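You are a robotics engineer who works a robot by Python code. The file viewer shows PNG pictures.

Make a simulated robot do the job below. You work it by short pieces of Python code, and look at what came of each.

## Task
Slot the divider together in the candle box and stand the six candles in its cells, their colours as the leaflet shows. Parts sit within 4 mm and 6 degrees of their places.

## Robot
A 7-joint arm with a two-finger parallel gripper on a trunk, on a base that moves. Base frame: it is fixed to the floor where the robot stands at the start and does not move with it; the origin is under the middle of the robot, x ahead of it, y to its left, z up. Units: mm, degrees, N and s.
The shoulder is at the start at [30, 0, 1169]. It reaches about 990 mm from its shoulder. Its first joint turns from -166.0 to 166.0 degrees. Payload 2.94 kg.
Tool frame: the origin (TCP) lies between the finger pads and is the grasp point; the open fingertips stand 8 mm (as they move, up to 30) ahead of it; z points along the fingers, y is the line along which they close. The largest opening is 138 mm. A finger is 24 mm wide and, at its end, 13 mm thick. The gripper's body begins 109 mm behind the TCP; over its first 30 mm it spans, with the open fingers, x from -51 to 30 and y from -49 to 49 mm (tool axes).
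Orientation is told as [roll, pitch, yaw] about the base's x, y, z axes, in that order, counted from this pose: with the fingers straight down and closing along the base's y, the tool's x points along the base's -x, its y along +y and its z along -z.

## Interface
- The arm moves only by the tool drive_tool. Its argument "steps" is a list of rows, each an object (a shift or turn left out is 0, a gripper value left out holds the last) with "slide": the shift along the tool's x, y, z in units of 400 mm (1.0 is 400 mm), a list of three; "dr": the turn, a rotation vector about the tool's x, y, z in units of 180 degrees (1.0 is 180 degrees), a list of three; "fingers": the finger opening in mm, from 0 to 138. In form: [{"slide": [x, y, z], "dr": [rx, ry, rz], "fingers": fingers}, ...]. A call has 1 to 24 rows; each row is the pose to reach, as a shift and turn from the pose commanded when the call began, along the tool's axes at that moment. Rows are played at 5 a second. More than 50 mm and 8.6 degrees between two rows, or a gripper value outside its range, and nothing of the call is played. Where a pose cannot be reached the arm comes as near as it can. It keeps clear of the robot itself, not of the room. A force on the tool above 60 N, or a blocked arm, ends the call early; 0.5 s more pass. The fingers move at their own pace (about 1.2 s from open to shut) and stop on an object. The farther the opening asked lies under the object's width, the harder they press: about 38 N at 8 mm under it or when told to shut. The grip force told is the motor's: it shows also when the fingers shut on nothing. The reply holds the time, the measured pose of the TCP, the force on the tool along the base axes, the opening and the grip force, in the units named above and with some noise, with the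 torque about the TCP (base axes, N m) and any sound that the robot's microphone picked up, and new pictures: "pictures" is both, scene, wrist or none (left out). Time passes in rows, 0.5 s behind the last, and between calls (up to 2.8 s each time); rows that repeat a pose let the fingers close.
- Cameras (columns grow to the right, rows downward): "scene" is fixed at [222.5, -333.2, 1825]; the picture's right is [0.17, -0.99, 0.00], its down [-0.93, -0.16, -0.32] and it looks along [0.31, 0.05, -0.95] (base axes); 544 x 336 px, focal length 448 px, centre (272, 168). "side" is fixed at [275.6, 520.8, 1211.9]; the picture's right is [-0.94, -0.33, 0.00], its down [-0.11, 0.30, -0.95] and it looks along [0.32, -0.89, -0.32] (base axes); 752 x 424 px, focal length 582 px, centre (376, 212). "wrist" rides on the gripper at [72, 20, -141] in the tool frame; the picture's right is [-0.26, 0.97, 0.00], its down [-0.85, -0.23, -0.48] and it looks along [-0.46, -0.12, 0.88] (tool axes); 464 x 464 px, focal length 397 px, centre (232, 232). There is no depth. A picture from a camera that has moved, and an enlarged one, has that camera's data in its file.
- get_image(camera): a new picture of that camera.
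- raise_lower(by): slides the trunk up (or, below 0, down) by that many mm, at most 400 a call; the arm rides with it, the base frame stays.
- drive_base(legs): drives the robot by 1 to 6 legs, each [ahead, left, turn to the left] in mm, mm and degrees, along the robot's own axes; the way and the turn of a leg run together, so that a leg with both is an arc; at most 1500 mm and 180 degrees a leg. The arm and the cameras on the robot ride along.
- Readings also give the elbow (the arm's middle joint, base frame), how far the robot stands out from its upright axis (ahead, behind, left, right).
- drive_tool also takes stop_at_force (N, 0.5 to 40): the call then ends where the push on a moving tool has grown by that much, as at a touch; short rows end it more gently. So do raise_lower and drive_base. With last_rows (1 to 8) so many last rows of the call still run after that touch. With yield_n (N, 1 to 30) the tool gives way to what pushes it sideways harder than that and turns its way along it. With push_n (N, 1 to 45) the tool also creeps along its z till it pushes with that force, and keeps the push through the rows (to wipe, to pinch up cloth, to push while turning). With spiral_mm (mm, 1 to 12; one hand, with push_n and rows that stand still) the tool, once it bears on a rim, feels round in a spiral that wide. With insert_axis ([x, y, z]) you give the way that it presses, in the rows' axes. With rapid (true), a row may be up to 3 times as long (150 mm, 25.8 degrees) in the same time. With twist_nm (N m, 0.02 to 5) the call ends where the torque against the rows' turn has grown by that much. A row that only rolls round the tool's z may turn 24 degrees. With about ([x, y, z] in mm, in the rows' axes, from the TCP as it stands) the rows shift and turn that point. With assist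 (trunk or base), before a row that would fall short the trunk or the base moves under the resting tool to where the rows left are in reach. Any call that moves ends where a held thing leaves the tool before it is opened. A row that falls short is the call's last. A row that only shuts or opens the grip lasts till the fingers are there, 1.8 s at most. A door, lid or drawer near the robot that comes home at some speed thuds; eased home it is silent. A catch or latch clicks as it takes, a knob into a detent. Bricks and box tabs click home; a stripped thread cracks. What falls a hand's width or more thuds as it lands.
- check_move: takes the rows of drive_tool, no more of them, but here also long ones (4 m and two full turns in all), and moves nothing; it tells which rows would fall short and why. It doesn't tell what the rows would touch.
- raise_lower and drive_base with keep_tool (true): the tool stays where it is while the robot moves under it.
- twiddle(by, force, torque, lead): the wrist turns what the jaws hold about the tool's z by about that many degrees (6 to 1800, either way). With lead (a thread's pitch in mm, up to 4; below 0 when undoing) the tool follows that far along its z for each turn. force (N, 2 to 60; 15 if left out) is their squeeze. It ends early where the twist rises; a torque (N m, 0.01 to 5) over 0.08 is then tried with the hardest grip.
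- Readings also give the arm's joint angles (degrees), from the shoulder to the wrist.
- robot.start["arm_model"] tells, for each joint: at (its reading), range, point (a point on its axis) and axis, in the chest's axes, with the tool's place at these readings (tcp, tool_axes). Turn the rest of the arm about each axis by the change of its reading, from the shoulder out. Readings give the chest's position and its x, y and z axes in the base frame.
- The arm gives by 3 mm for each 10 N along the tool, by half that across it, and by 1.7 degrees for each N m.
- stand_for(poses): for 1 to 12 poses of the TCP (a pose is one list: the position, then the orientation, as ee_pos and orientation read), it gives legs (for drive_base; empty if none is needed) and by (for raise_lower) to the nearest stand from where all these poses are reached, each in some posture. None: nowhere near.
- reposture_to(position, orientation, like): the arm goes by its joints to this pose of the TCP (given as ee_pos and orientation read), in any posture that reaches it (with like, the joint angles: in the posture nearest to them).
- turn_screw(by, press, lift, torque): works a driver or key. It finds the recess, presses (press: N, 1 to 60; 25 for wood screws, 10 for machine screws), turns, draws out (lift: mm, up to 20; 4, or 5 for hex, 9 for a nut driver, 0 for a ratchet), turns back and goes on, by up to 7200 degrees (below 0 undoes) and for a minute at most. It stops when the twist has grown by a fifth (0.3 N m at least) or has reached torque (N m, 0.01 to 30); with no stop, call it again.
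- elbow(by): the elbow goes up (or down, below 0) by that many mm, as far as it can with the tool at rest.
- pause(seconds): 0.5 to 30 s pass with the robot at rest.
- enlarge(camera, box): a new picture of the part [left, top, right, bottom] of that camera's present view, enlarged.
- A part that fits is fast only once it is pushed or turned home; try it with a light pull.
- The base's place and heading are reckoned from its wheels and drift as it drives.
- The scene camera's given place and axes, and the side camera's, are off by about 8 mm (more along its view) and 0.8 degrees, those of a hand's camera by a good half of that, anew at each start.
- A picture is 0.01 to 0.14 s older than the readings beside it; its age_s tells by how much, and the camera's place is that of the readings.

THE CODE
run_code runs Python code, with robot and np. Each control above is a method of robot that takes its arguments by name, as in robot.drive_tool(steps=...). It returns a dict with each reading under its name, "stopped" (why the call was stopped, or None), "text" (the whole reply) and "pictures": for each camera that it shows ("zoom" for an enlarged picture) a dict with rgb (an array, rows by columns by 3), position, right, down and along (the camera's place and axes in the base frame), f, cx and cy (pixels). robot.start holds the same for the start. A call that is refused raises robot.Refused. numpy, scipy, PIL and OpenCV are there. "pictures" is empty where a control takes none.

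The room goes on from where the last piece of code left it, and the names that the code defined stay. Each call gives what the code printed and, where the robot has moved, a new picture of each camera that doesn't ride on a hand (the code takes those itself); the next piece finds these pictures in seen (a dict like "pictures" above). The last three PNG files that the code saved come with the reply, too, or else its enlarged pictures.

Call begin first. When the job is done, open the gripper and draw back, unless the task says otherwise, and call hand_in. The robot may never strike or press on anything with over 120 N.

Request:
begin()

```text
The code runs in /workdir/runs/start0.
clock: 0.0
ee_pos: [164.2, -295.9, 1148.9]
orientation: [0.1, 0.0, 0.0]
wrist_force: [-0.5, -1.3, 0.4]
moment: [0.02, 0.01, 0.02]
finger_gap: 138.0
finger_force: 0.0
joint angles: [14.7, -10.4, -45.4, 120.7, -8.0, 66.8, -56.5]
elbow: [-16.4, -15.3, 1526.2]
trunk travel left (down, up): [-389.0, 65.0]
robot x, y, heading: [-0.8, 2.7, 0.1]
stands out: [283.0, 283.0, 283.0, 388.0]
chest position: [-0.4, -0.7, 1169.3]
chest axes: [[1.0, 0.0, 0.0], [0.0, 1.0, 0.0], [0.0, 0.0, 1.0]]
at 0 s; pictures: scene, side
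```

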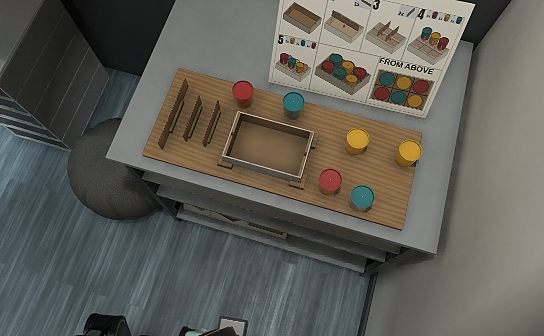

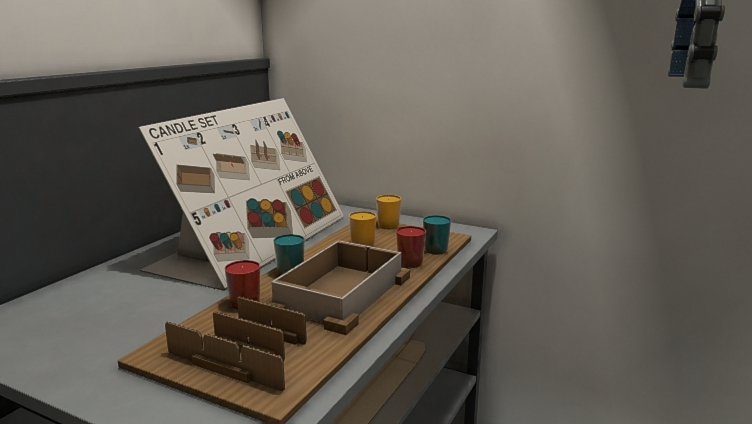

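```python
from PIL import Image
import cv2, json
print({k:(v if k!='pictures' else None) for k,v in robot.start.items()})
def save(p,name,scale=1):
    im=Image.fromarray(p['rgb'])
    if scale!=1: im=im.resize((int(im.width*scale),int(im.height*scale)),Image.LANCZOS)
    im.save(name)
r=robot.enlarge(camera='scene',box=[260,0,480,125]); save(r['pictures']['zoom'],'a.png')
print({k:(v if k!='rgb' else v.shape) for k,v in r['pictures']['zoom'].items()})
r=robot.enlarge(camera='side',box=[130,90,360,300]); save(r['pictures']['zoom'],'b.png')
r=robot.enlarge(camera='side',box=[140,230,420,410]); save(r['pictures']['zoom'],'c.png')
```

```text
{'stopped': None, 'text': 'clock: 0.0\nee_pos: [164.2, -295.9, 1148.9]\norientation: [0.1, 0.0, 0.0]\nwrist_force: [-0.5, -1.3, 0.4]\nmoment: [0.02, 0.01, 0.02]\nfinger_gap: 138.0\nfinger_force: 0.0\njoint angles: [14.7, -10.4, -45.4, 120.7, -8.0, 66.8, -56.5]\nelbow: [-16.4, -15.3, 1526.2]\ntrunk travel left (down, up): [-389.0, 65.0]\nrobot x, y, heading: [-0.8, 2.7, 0.1]\nstands out: [283.0, 283.0, 283.0, 388.0]\nchest position: [-0.4, -0.7, 1169.3]\nchest axes: [[1.0, 0.0, 0.0], [0.0, 1.0, 0.0], [0.0, 0.0, 1.0]]', 'clock': 0.0, 'ee_pos': [164.2, -295.9, 1148.9], 'orientation': [0.1, 0.0, 0.0], 'wrist_force': [-0.5, -1.3, 0.4], 'moment': [0.02, 0.01, 0.02], 'finger_gap': 138.0, 'finger_force': 0.0, 'joint angles': [14.7, -10.4, -45.4, 120.7, -8.0, 66.8, -56.5], 'elbow': [-16.4, -15.3, 1526.2], 'trunk travel left (down, up)': [-389.0, 65.0], 'robot x, y, heading': [-0.8, 2.7, 0.1], 'stands out': [283.0, 283.0, 283.0, 388.0], 'chest position': [-0.4, -0.7, 1169.3], 'chest axes': [[1.0, 0.0, 0.0], [0.0, 1.0, 0.0], [0.0, 0.0, 1.0]], 'pictures': None, 'arm_model': {'at': [14.73, -10.4, -45.39, 120.73, -8.03, 66.82, -56.46], 'range': [[-164.0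, 164.0], [-84.0, 118.0], [-147.0, 147.0], [2.0, 147.0], [-164.0, 164.0], [-115.0, 115.0], [-172.0, 172.0]], 'point': [[30.0, 0.0, -140.0], [30.0, 0.0, 0.0], [11.1, 4.9, 106.2], [-16.2, -13.0, 358.4], [44.1, -112.6, 345.5], [164.9, -295.0, 251.8], [164.9, -295.0, 181.8]], 'axis': [[0.0, 0.0, -1.0], [0.2543, 0.9671, 0.0], [-0.1746, 0.0459, 0.9836], [0.8558, 0.5011, 0.1285], [0.5079, -0.7663, -0.3936], [0.8336, 0.5524, 0.0], [0.0, 0.0, -1.0]], 'slides': [False, False, False, False, False, False, False], 'tcp': [164.9, -295.0, -20.2], 'tool_axes': [[-1.0, 0.0, 0.0], [0.0, 1.0, 0.0], [0.0, 0.0, -1.0]]}}
{'position': array([ 222.5, -333.2, 1825. ]), 'right': array([ 0.1687, -0.9857,  0.    ]), 'down': array([-0.9344, -0.16  , -0.3183]), 'along': array([ 0.3137,  0.0537, -0.948 ]), 'f': 1108.9, 'cx': 29.7, 'cy': 415.4, 'age_s': 0.081, 'rgb': (336, 544, 3)}
at 0 s; pictures: a.png, b.png, c.png
```

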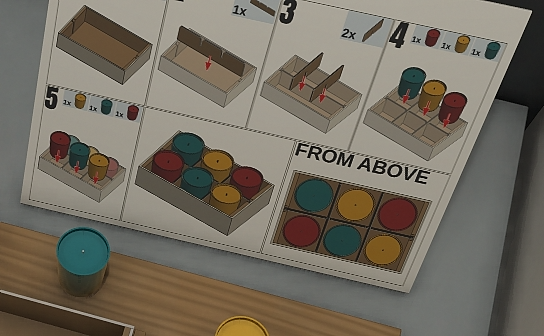

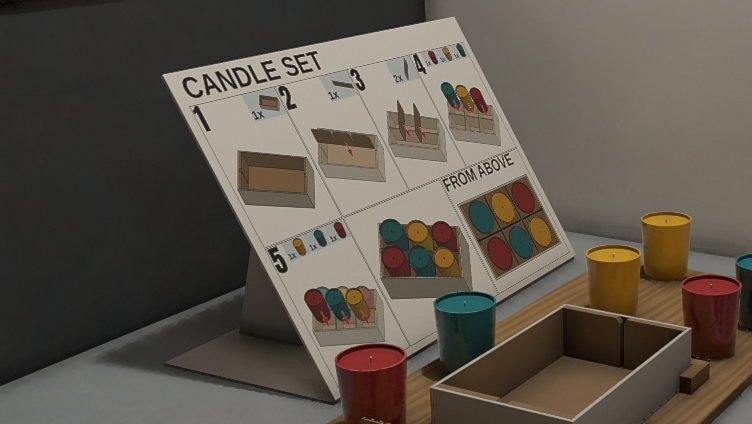

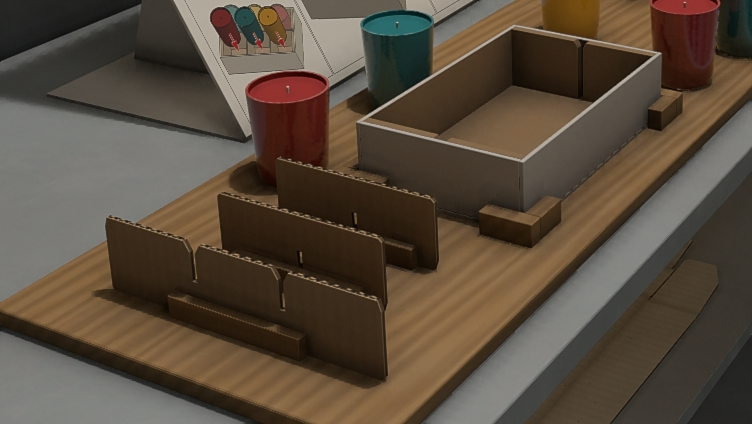

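```python
r=robot.enlarge(camera='scene',box=[140,65,330,200]); save(r['pictures']['zoom'],'a.png',2); zs1=r['pictures']['zoom']
r=robot.enlarge(camera='scene',box=[205,100,325,200]); save(r['pictures']['zoom'],'b.png',2); zs2=r['pictures']['zoom']
r=robot.enlarge(camera='side',box=[265,232,415,337]); save(r['pictures']['zoom'],'c.png',1.5); zd1=r['pictures']['zoom']
```

```text
at 0 s; pictures: a.png, b.png, c.png
```

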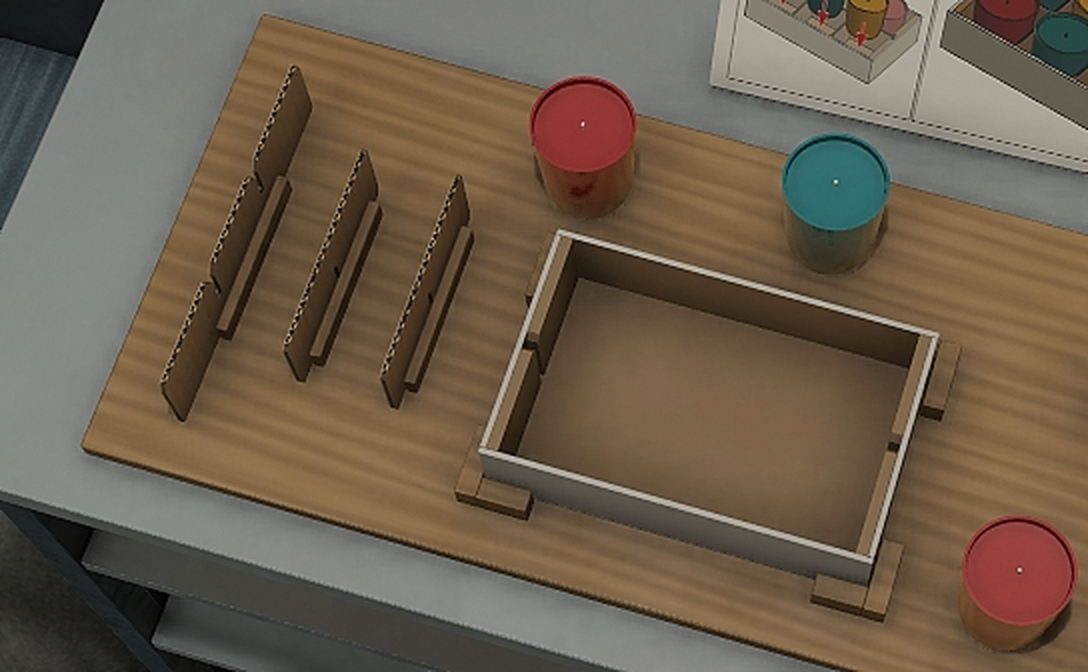

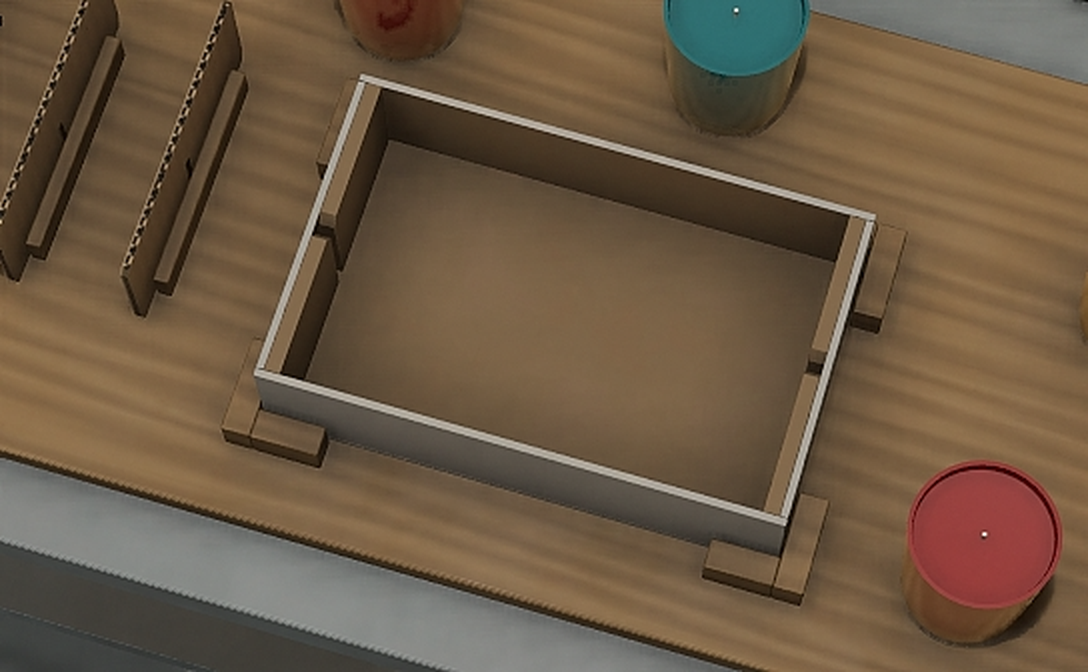

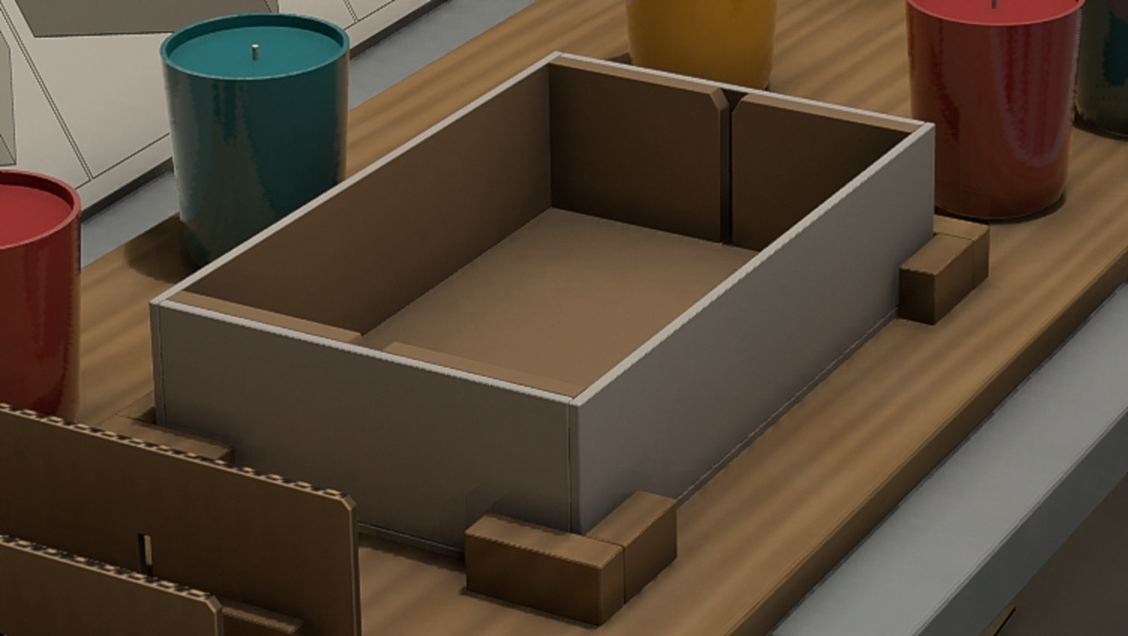

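```python
from scipy.spatial.transform import Rotation as Rot
np.set_printoptions(precision=2,suppress=True,linewidth=150)
def ray(p,u,v,s=1):
    u=(u+0.5)/s-0.5 if False else u/s; v=v/s
    d=np.array(p['along'])+np.array(p['right'])*(u-p['cx'])/p['f']+np.array(p['down'])*(v-p['cy'])/p['f']
    return np.array(p['position'],float),d/np.linalg.norm(d)
def tri(*rays):
    A=np.zeros((3,3));b=np.zeros(3)
    for o,d in rays:
        M=np.eye(3)-np.outer(d,d);A+=M;b+=M@o
    x=np.linalg.solve(A,b)
    return x,[float(np.linalg.norm((np.eye(3)-np.outer(d,d))@(x-o))) for o,d in rays]
def onz(p,u,v,z,s=1):
    o,d=ray(p,u,v,s);return o+d*(z-o[2])/d[2]
def proj(p,X,s=1):
    X=np.array(X,float)-p['position'];z=X@p['along']
    return np.stack([(p['cx']+p['f']*(X@p['right'])/z)*s,(p['cy']+p['f']*(X@p['down'])/z)*s],-1)
for n,a,b in [('BL',(362,75),(150,302)),('BR',(876,215),(557,52)),('FR',(786,524),(935,124)),('FL',(254,375),(577,404)),('teal wick',(736,11),(255,47))]:
    print(n,tri(ray(zs2,*a,2),ray(zd1,*b,1.5)))
r=robot.enlarge(camera='side',box=[155,285,320,400]); save(r['pictures']['zoom'],'a.png',1.5); zd2=r['pictures']['zoom']
r=robot.enlarge(camera='scene',box=[300,110,440,220]); save(r['pictures']['zoom'],'b.png',2); zs3=r['pictures']['zoom']
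r=robot.enlarge(camera='side',box=[330,185,470,280]); save(r['pictures']['zoom'],'c.png',1.5); zd3=r['pictures']['zoom']
```

```text
BL (array([ 681.74, -170.25,  838.11]), [3.127147537744955, 3.1271475377446505])
BR (array([ 656.73, -361.52,  837.75]), [1.040187478580161, 1.040187478580034])
FR (array([ 537.44, -347.2 ,  837.33]), [0.7002043857757493, 0.7002043857758495])
FL (array([ 562.3 , -155.53,  837.86]), [3.1301485120817545, 3.130148512081613])
teal wick (array([ 721.22, -300.29,  852.85]), [2.059406383806371, 2.0594063838065217])
at 0 s; pictures: a.png, b.png, c.png
```

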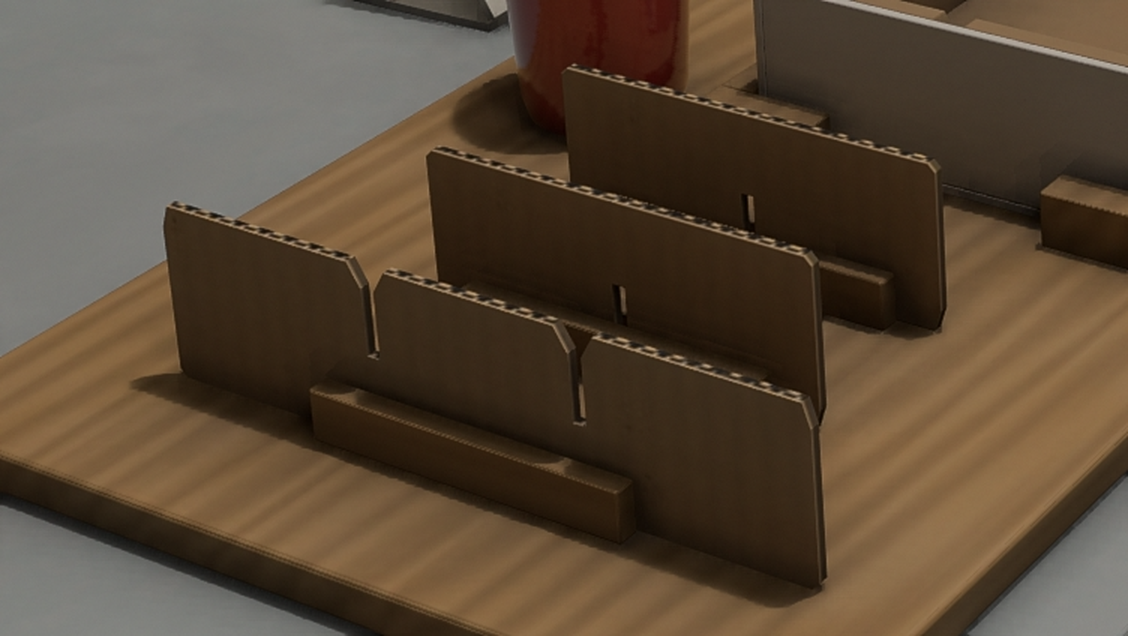

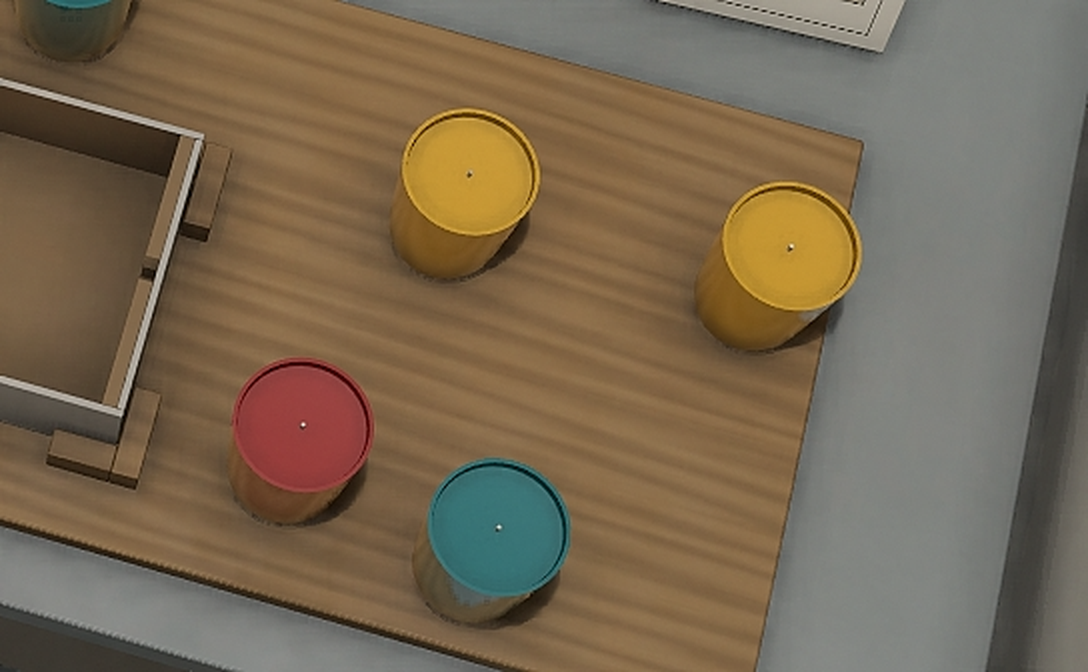

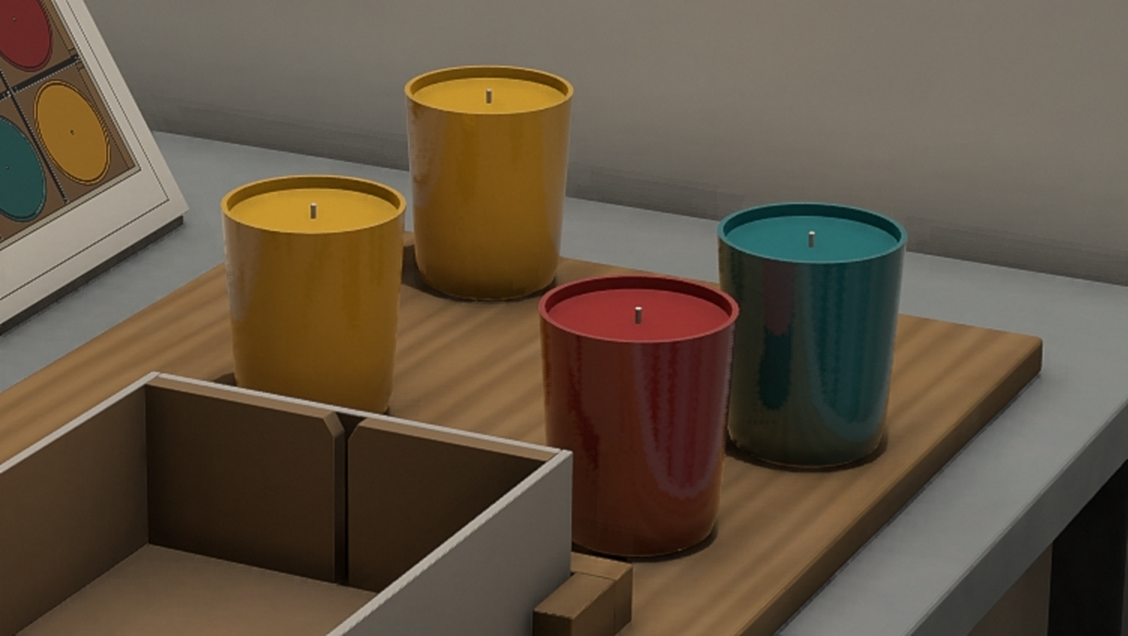

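```python
for n,a,b in [('Y1',(469,174),(313,205)),('Y2',(790,247),(489,90)),('R2',(303,425),(638,309)),('T2',(499,527),(811,233))]:
    print(n,tri(ray(zs3,*a,2),ray(zd3,*b,1.5)))
for n,a,b in [('Lfar',(294,66),(176,203)),('Lnear',(164,381),(806,396)),('S1far',(363,150),(437,148)),('S1near',(287,344),(810,251)),('S2far',(458,175),(573,66)),('S2near',(384,372),(933,158)),('Lnear bot',(182,420),(822,588)),('S2 near bot',(395,408),(938,331))]:
    print(n,tri(ray(zs1,*a,2),ray(zd2,*b,1.5)))
print(onz(zs1,583,124,853,2))
r=robot.get_image(camera='wrist'); save(r['pictures']['wrist'],'a.png',1.5)
print(r['text']); print({k:(v if k!='rgb' else v.shape) for k,v in r['pictures']['wrist'].items()})
```

```text
Y1 (array([ 650.83, -463.34,  852.37]), [0.7654196689435034, 0.7654196689436114])
Y2 (array([ 640.15, -586.84,  852.41]), [0.5936268827965411, 0.5936268827964792])
R2 (array([ 540.15, -413.61,  851.98]), [0.505732690889615, 0.5057326908895181])
T2 (array([ 512.67, -489.62,  851.77]), [0.2898416026528093, 0.28984160265265096])
Lfar (array([749.82, -21.07, 836.73]), [4.1483153876505146, 4.148315387650376])
Lnear (array([573.49,   0.56, 835.68]), [3.559219293841844, 3.559219293841764])
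S1far (array([709.53, -65.77, 836.05]), [3.586187297668597, 3.5861872976685025])
S1near (array([601.65, -53.04, 835.8 ]), [3.2248209112573982, 3.224820911257413])
S2far (array([ 703.35, -115.29,  835.91]), [2.886785662611972, 2.8867856626122768])
S2near (array([ 595.04, -102.26,  835.85]), [2.93986595080678, 2.9398659508069045])
Lnear bot (array([571.2 ,   2.07, 789.63]), [3.830091342208371, 3.8300913422084477])
S2 near bot (array([ 594.83, -100.93,  788.95]), [3.1475215171926263, 3.1475215171925868])
[ 729.39 -174.56  853.  ]
taken
{'position': array([  93.5, -275.6, 1289.8]), 'right': array([ 0.26,  0.97, -0.  ]), 'down': array([ 0.85, -0.23,  0.48]), 'along': array([ 0.46, -0.13, -0.88]), 'f': 397.4, 'cx': 232.0, 'cy': 232.0, 'age_s': 0.07, 'rgb': (464, 464, 3)}
at 0 s; pictures: a.png
```

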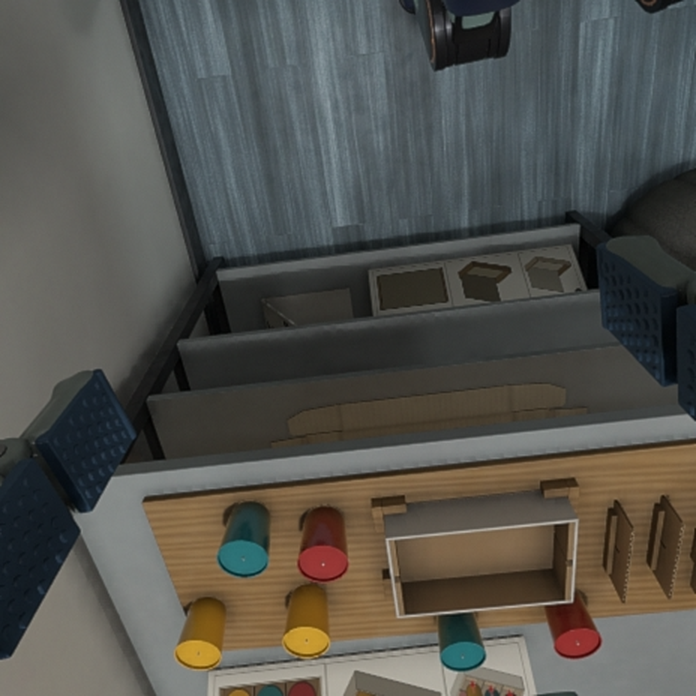

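```python
S=robot.start['pictures']['scene']
for n,uv,z in [('table FL',(107,157),777),('table FR',(437,253),777),('wall a',(378,273),0),('wall b',(358,334),0),('leg',(368,275),0),('legL',(176,222),0),('pouf',(120,219),150),('leaflet BL',(268,82),780),('leaflet BR',(425,117),780)]:
    print(n,onz(S,*uv,z))
D=robot.start['pictures']['side']
print('leaflet top R',tri(ray(S,475,4),ray(D,285,98)))
print('leaflet bot R',tri(ray(S,425,117),ray(D,345,217)))
print('leaflet bot L',tri(ray(S,268,82),ray(D,226,288)))
poses=[[662,-10,850,0,0,-7],[610,-259,850,0,0,83],[610,-259,850,0,0,-97],[729,-175,870,0,0,38],[721,-300,870,0,0,38],[640,-587,870,0,0,-52],[513,-490,870,0,0,-52],[640,-587,1000,0,0,-52],[729,-175,1000,0,0,38]]
print(robot.stand_for(poses=poses))
```

```text
table FL [528.54 135.24 777.  ]
table FR [ 428.99 -685.8   777.  ]
wall a [ 463.12 -720.01    0.  ]
wall b [ 222.85 -666.29    0.  ]
leg [ 448.66 -681.57    0.  ]
legL [527.96 120.91   0.  ]
pouf [478.25 295.77 150.  ]
leaflet BL [ 801.42 -223.43  780.  ]
leaflet BR [ 769.76 -636.18  780.  ]
leaflet top R (array([ 907.29, -647.64, 1042.76]), [2.803035145306636, 2.803035145306513])
leaflet bot R (array([ 763.97, -635.82,  782.72]), [3.9680403227154852, 3.9680403227155168])
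leaflet bot L (array([ 801.14, -223.16,  784.84]), [2.2075471467366565, 2.2075471467365615])
{'stopped': None, 'text': 'legs: [[150.0, -300.0, 0.0]]\nby: 0.0', 'legs': [[150.0, -300.0, 0.0]], 'by': 0.0, 'pictures': {}}
at 0 s; pictures: scene, side
```

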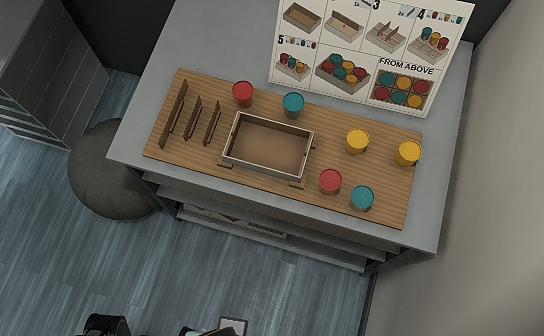

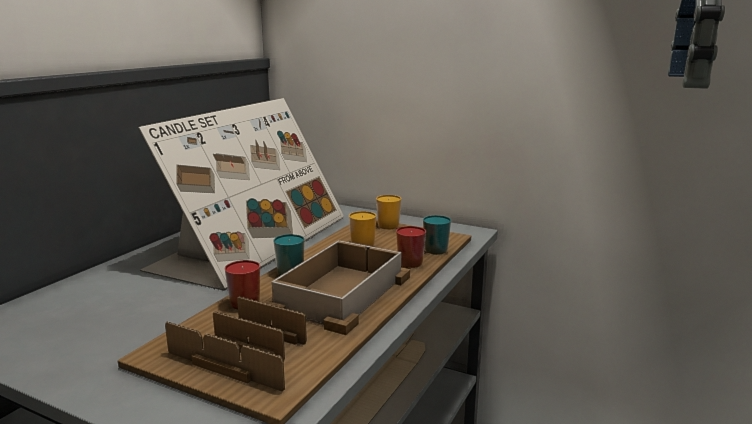

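```python
R0=np.diag([-1.,1,-1])
def RofO(o): return Rot.from_euler('xyz',o,degrees=True).as_matrix()@R0
def OofR(R): return Rot.from_matrix(R@R0).as_euler('xyz',degrees=True)
class St: pass
st=St(); st.last=robot.start
def meas(n=1):
    P=[];Q=[];F=[]
    for i in range(n):
        r=robot.pause(seconds=0.5); P.append(r['ee_pos']);Q.append(RofO(r['orientation']));F.append(r['wrist_force'])
    st.last=r
    return np.mean(P,0),Rot.from_matrix(np.array(Q)).mean().as_matrix(),np.mean(F,0),np.std(P,0)
def sync(n=2):
    st.p,st.R,_,_=meas(n)
def brief(r):
    ks=['clock','ee_pos','orientation','wrist_force','moment','finger_gap','finger_force','joint angles']
    print(' | '.join(f"{k}:{r.get(k)}" for k in ks), '| stopped:',r['stopped'])
    known=('clock','ee_pos','orientation','wrist_force','moment','finger_','joint angles','elbow','trunk','robot x','stands','chest')
    for l in r['text'].split('\n'):
        if not l.startswith(known): print('   >>',l)
def rows_to(p,R,step=40,astep=7.5,fingers=None,hold=0):
    dp=st.R.T@(np.array(p,float)-st.p); rv=Rot.from_matrix(st.R.T@R).as_rotvec(degrees=True)
    n=max(1,int(np.ceil(np.linalg.norm(dp)/step)),int(np.ceil(np.linalg.norm(rv)/astep)))
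    rows=[]
    for i in list(range(1,n+1))+[n]*hold:
        row={'slide':list(dp*i/n/400),'dr':list(rv*i/n/180)}
        if fingers is not None: row['fingers']=float(fingers)
        rows.append(row)
    return rows
def go(p=None,o=None,step=35,astep=7,fingers=None,hold=0,quiet=False,R=None,**kw):
    p=st.p.copy() if p is None else np.array(p,float)
    if R is None: R=st.R.copy() if o is None else RofO(o)
    while True:
        rows=rows_to(p,R,step,astep,fingers,hold)
        part=len(rows)>24
        rows=rows[:24]
        r=robot.drive_tool(steps=rows,**kw); st.last=r
        if r['stopped']:
            brief(r); st.p=np.array(r['ee_pos']); st.R=RofO(r['orientation']); return r
        st.p=st.p+st.R@np.array(rows[-1]['slide'])*400
        st.R=st.R@Rot.from_rotvec(np.array(rows[-1]['dr'])*180,degrees=True).as_matrix()
        if not part: break
    if not quiet: brief(r)
    return r
print(meas(6))
print(st.last['text'])
sync(4)
print(robot.check_move(steps=rows_to([400,-50,1130],RofO([0,0,0])))['text'])
```

```text
(array([ 164.22, -295.9 , 1148.9 ]), array([[-1.,  0.,  0.],
       [ 0.,  1.,  0.],
       [ 0.,  0., -1.]]), array([-0.07,  0.05,  0.05]), array([0.04, 0.  , 0.  ]))
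clock: 3.1
ee_pos: [164.2, -295.9, 1148.9]
orientation: [0.1, 0.0, 0.0]
wrist_force: [-0.7, -0.3, 0.3]
mean force: [0.01, 0.53, -0.36]
moment: [0.0, -0.01, 0.02]
finger_gap: 138.0
finger_force: 0.0
joint angles: [14.7, -10.4, -45.4, 120.7, -8.0, 66.8, -56.5]
elbow: [-16.4, -15.3, 1526.2]
trunk travel left (down, up): [-389.0, 65.0]
robot x, y, heading: [-0.8, 2.7, 0.1]
stands out: [283.0, 283.0, 283.0, 388.0]
chest position: [-0.4, -0.7, 1169.3]
chest axes: [[1.0, 0.0, 0.0], [0.0, 1.0, 0.0], [0.0, 0.0, 1.0]]
would fall short: row 1, 2, 3, 4, 5, 6, 7, 8, 9 (row 1: the arm would meet the robot's body; short by 37.0 mm and 0.0 degrees; another posture of the arm reaches the last pose; with assist the robot looks for a place from which the rows are in reach)
at 5 s; pictures: scene, side
```

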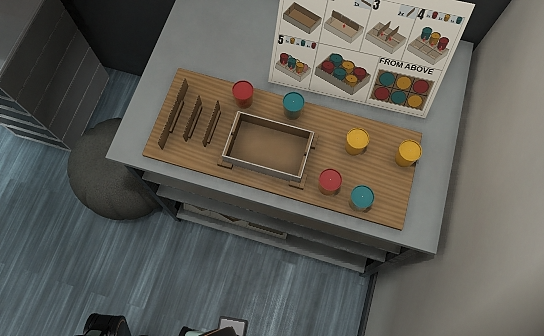

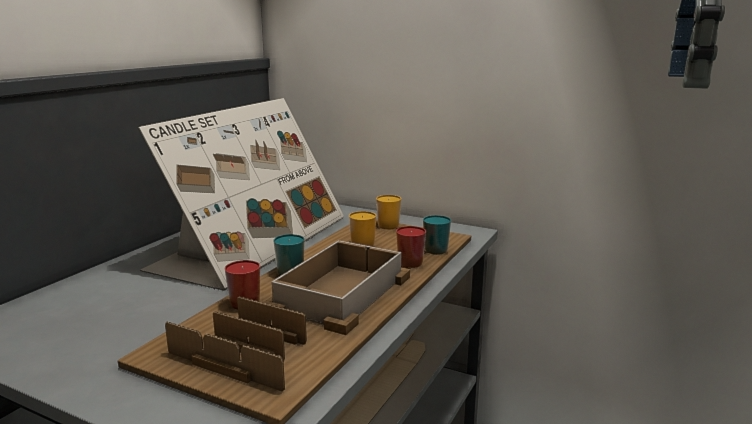

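```python
a=rows_to([420,-296,1100],RofO([0,0,0]))
print(robot.check_move(steps=a)['text'])
b=rows_to([450,-100,1080],RofO([0,0,0]),step=1000)
print(robot.check_move(steps=a+b)['text'])
```

```text
every row is in reach
every row is in reach
at 5 s; pictures: scene, side
```

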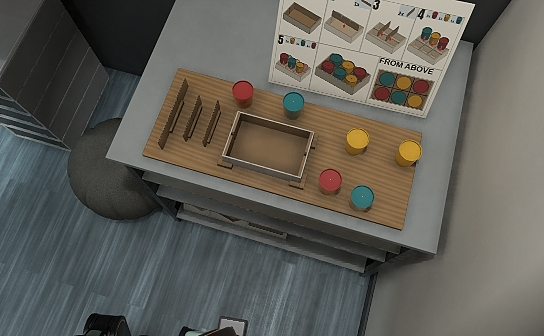

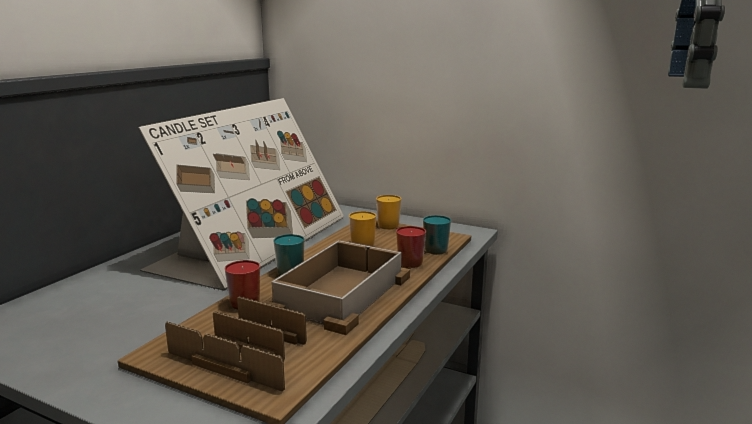

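```python
go([420,-296,1100],[0,0,0]); go([450,-100,1080],[0,0,0])
r=robot.drive_base(legs=[[120,-220,0]]); print(r['text'])
print({k:(v if k!='rgb' else v.shape) for k,v in r['pictures']['scene'].items()})
print(meas(3)); print(st.last['text'])
r=robot.get_image(camera='wrist'); save(r['pictures']['wrist'],'a.png',2)
print({k:(v.tolist() if isinstance(v,np.ndarray) else v) for k,v in r['pictures']['wrist'].items() if k!='rgb'})
```

```text
clock:7.2 | ee_pos:[422.8, -295.3, 1099.2] | orientation:[0.2, 0.2, 0.0] | wrist_force:[-1.1, 0.3, 0.5] | moment:[0.03, -0.06, 0.02] | finger_gap:138.0 | finger_force:0.0 | joint angles:[10.4, 24.5, -34.8, 94.5, 14.9, 65.9, -48.9] | stopped: None
   >> joints allow a turn about the tool's z of: [260.0, -130.0]
clock:9.3 | ee_pos:[450.7, -99.5, 1077.2] | orientation:[0.0, -0.1, 0.0] | wrist_force:[0.4, -0.5, -0.5] | moment:[-0.02, 0.01, 0.0] | finger_gap:138.0 | finger_force:0.0 | joint angles:[-13.8, 15.8, -31.5, 108.8, 9.7, 58.0, -21.9] | stopped: None
   >> joints allow a turn about the tool's z of: [240.0, -160.0]
clock: 12.0
ee_pos: [573.1, -323.7, 1077.9]
orientation: [0.0, -0.1, 0.0]
wrist_force: [-0.2, -0.4, -0.8]
moment: [-0.04, -0.01, 0.01]
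finger_gap: 138.0
finger_force: 0.0
joint angles: [-13.7, 15.8, -31.5, 108.7, 9.7, 58.0, -22.0]
elbow: [282.7, -213.0, 1506.1]
trunk travel left (down, up): [-389.0, 65.0]
robot x, y, heading: [119.1, -217.8, 0.0]
stands out: [502.0, 283.0, 283.0, 283.0]
chest position: [121.6, -222.5, 1168.3]
chest axes: [[1.0, 0.0008, 0.0], [-0.0008, 1.0, -0.0002], [0.0, 0.0002, 1.0]]
{'position': array([ 222.5, -333.2, 1825. ]), 'right': array([ 0.17, -0.99,  0.  ]), 'down': array([-0.93, -0.16, -0.32]), 'along': array([ 0.31,  0.05, -0.95]), 'f': 448.5, 'cx': 272.0, 'cy': 168.0, 'age_s': 0.069, 'rgb': (336, 544, 3)}
(array([ 573.3, -324.2, 1077.9]), array([[-1.,  0.,  0.],
       [-0.,  1.,  0.],
       [-0., -0., -1.]]), array([0.5 , 0.1 , 0.37]), array([0., 0., 0.]))
clock: 13.5
ee_pos: [573.3, -324.2, 1077.9]
orientation: [0.0, -0.1, 0.0]
wrist_force: [0.2, 0.5, -0.1]
mean force: [0.44, 0.08, -0.08]
moment: [-0.01, 0.01, 0.0]
finger_gap: 138.0
finger_force: 0.1
joint angles: [-13.7, 15.8, -31.5, 108.8, 9.7, 58.0, -22.0]
elbow: [282.7, -213.0, 1506.1]
trunk travel left (down, up): [-389.0, 65.0]
robot x, y, heading: [119.3, -218.1, 0.0]
stands out: [502.0, 283.0, 283.0, 283.0]
chest position: [121.8, -223.0, 1168.3]
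chest axes: [[1.0, 0.0008, 0.0], [-0.0008, 1.0, 0.0], [0.0, 0.0, 1.0]]
{'position': [501.5, -304.4, 1219.5], 'right': [0.2608, 0.9654, 0.0013], 'down': [0.8492, -0.23, 0.4753], 'along': [0.4592, -0.1228, -0.8798], 'f': 397.4, 'cx': 232.0, 'cy': 232.0, 'age_s': 0.089}
at 14 s; pictures: scene, side, a.png
```

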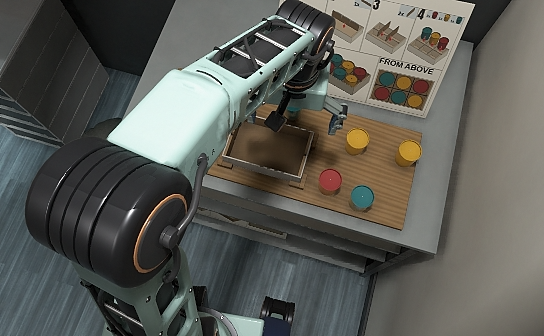

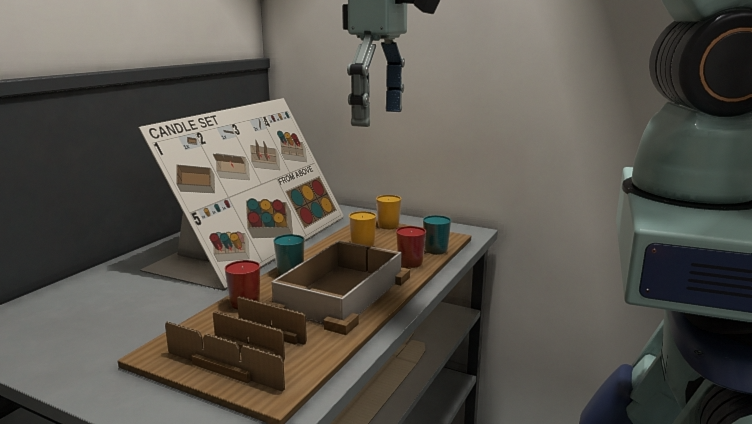

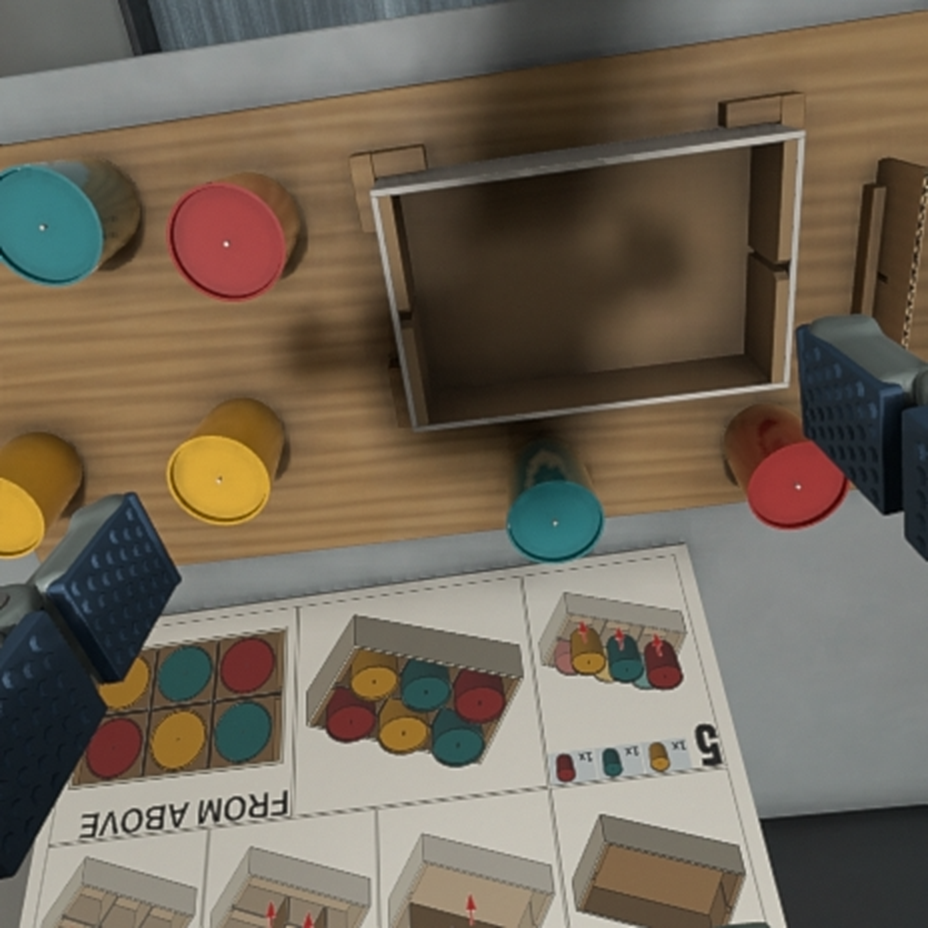

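```python
sync(2)
views=[]
def snap(name=None,scale=2,keep=True):
    r0=robot.pause(seconds=0.6)
    r=robot.get_image(camera='wrist'); p=r['pictures']['wrist']
    p['ee']=np.array(r0['ee_pos']); p['R']=RofO(r0['orientation']); p['gap']=r0['finger_gap']; p['cmd']=(st.p.copy(),st.R.copy())
    if keep: views.append(p)
    if name: save(p,name,scale)
    return p
snap()
for p,o in [([590,-250,1000],[0,0,0]),([590,-250,1000],[0,0,45]),([600,-250,1000],[0,0,90]),([600,-130,980],[0,0,90]),([600,-130,980],[0,0,30]),([600,-100,980],[0,0,-30]),([600,-200,1000],[0,0,-90]),([580,-380,1000],[0,0,-90]),([580,-420,980],[0,0,-40]),([560,-420,1000],[0,0,20]),([570,-300,1000],[0,15,0]),([570,-300,1000],[15,0,0]),([570,-300,1000],[-15,5,0])]:
    c=robot.check_move(steps=rows_to(p,RofO(o),step=1000,astep=1000))['text']
    if 'every' not in c: print(p,o,c); continue
    r=go(p,o,quiet=True)
    v=snap(); print(p,o,v['ee'],OofR(v['R']),r['joint angles'],r['chest position'])
    if r['stopped']: break
W=np.vstack([np.hstack([views[min(i*4+j,len(views)-1)]['rgb'] for j in range(4)]) for i in range(4)])
Image.fromarray(W).save('a.png')
```

```text
[590, -250, 1000] [0, 0, 0] [ 590.6 -248.4  998.4] [ 0.  -0.1  0. ] [-18.7, 23.5, -26.3, 112.7, 14.0, 46.9, -15.4] [121.8, -222.9, 1168.3]
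[590, -250, 1000] [0, 0, 45] [ 590.1 -248.1 1000.1] [-0.  -0.1 44.9] [-10.1, 22.1, -15.8, 112.7, 8.2, 46.2, -55.3] [122.0, -222.9, 1169.2]
[600, -250, 1000] [0, 0, 90] [ 599.4 -247.3  999.2] [ 0.1 -0.1 89.9] [-3.3, 23.0, -7.7, 110.6, 4.1, 46.7, -96.5] [122.0, -222.7, 1169.2]
[600, -130, 980] [0, 0, 90] [ 599.1 -127.8  980.5] [ 0.1 -0.1 89.8] [-15.8, 26.0, -4.3, 109.5, 2.4, 44.7, -79.7] [121.9, -223.0, 1169.2]
[600, -130, 980] [0, 0, 30] [ 599.5 -128.   980.6] [ 0.   0.  30.2] [-26.8, 27.0, -18.2, 109.6, 11.6, 45.2, -27.7] [121.6, -223.9, 1167.4]
[600, -100, 980] [0, 0, -30] [598.1 -99.8 980.3] [  0.1   0.  -29.9] [-41.1, 30.2, -32.0, 108.3, 21.3, 47.4, 28.0] [121.6, -224.0, 1167.0]
[600, -200, 1000] [0, 0, -90] [ 598.  -198.5 1000.8] [  0.    0.2 -89.8] [-40.8, 30.3, -47.2, 110.8, 28.7, 51.4, 68.9] [121.6, -223.8, 1167.0]
[580, -380, 1000] [0, 0, -90] [ 580.2 -379.2  999.8] [  0.    0.2 -90. ] [-17.4, 31.8, -47.7, 109.1, 30.0, 52.5, 44.7] [121.5, -223.7, 1167.3]
[580, -420, 980] [0, 0, -40] [ 579.8 -417.1  980.2] [ -0.2  -0.1 -39.9] [-3.3, 31.7, -35.1, 107.2, 23.5, 48.5, -3.9] [122.5, -222.6, 1168.7]
[560, -420, 1000] [0, 0, 20] [ 561.  -418.1 1000.7] [ 0.  -0.1 20. ] [7.5, 24.5, -21.8, 109.9, 11.9, 47.6, -55.7] [122.3, -222.8, 1168.7]
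[570, -300, 1000] [0, 15, 0] [ 570.  -298.8 1001.9] [ 0.1 15.   0. ] [-11.2, 31.6, -25.9, 101.0, 10.7, 65.3, -18.8] [122.3, -222.9, 1169.1]
[570, -300, 1000] [15, 0, 0] [ 570.1 -298.6 1000.7] [14.8  0.1  0.2] [2.2, 24.1, -20.3, 112.1, 27.5, 54.1, -39.5] [122.4, -222.8, 1169.1]
[570, -300, 1000] [-15, 5, 0] [ 570.6 -298.6 1000.2] [-15.1   5.2  -0.1] [-25.0, 25.9, -31.1, 112.5, -3.2, 49.1, -2.1] [122.4, -223.0, 1169.1]
at 46 s; pictures: scene, side, a.png
```

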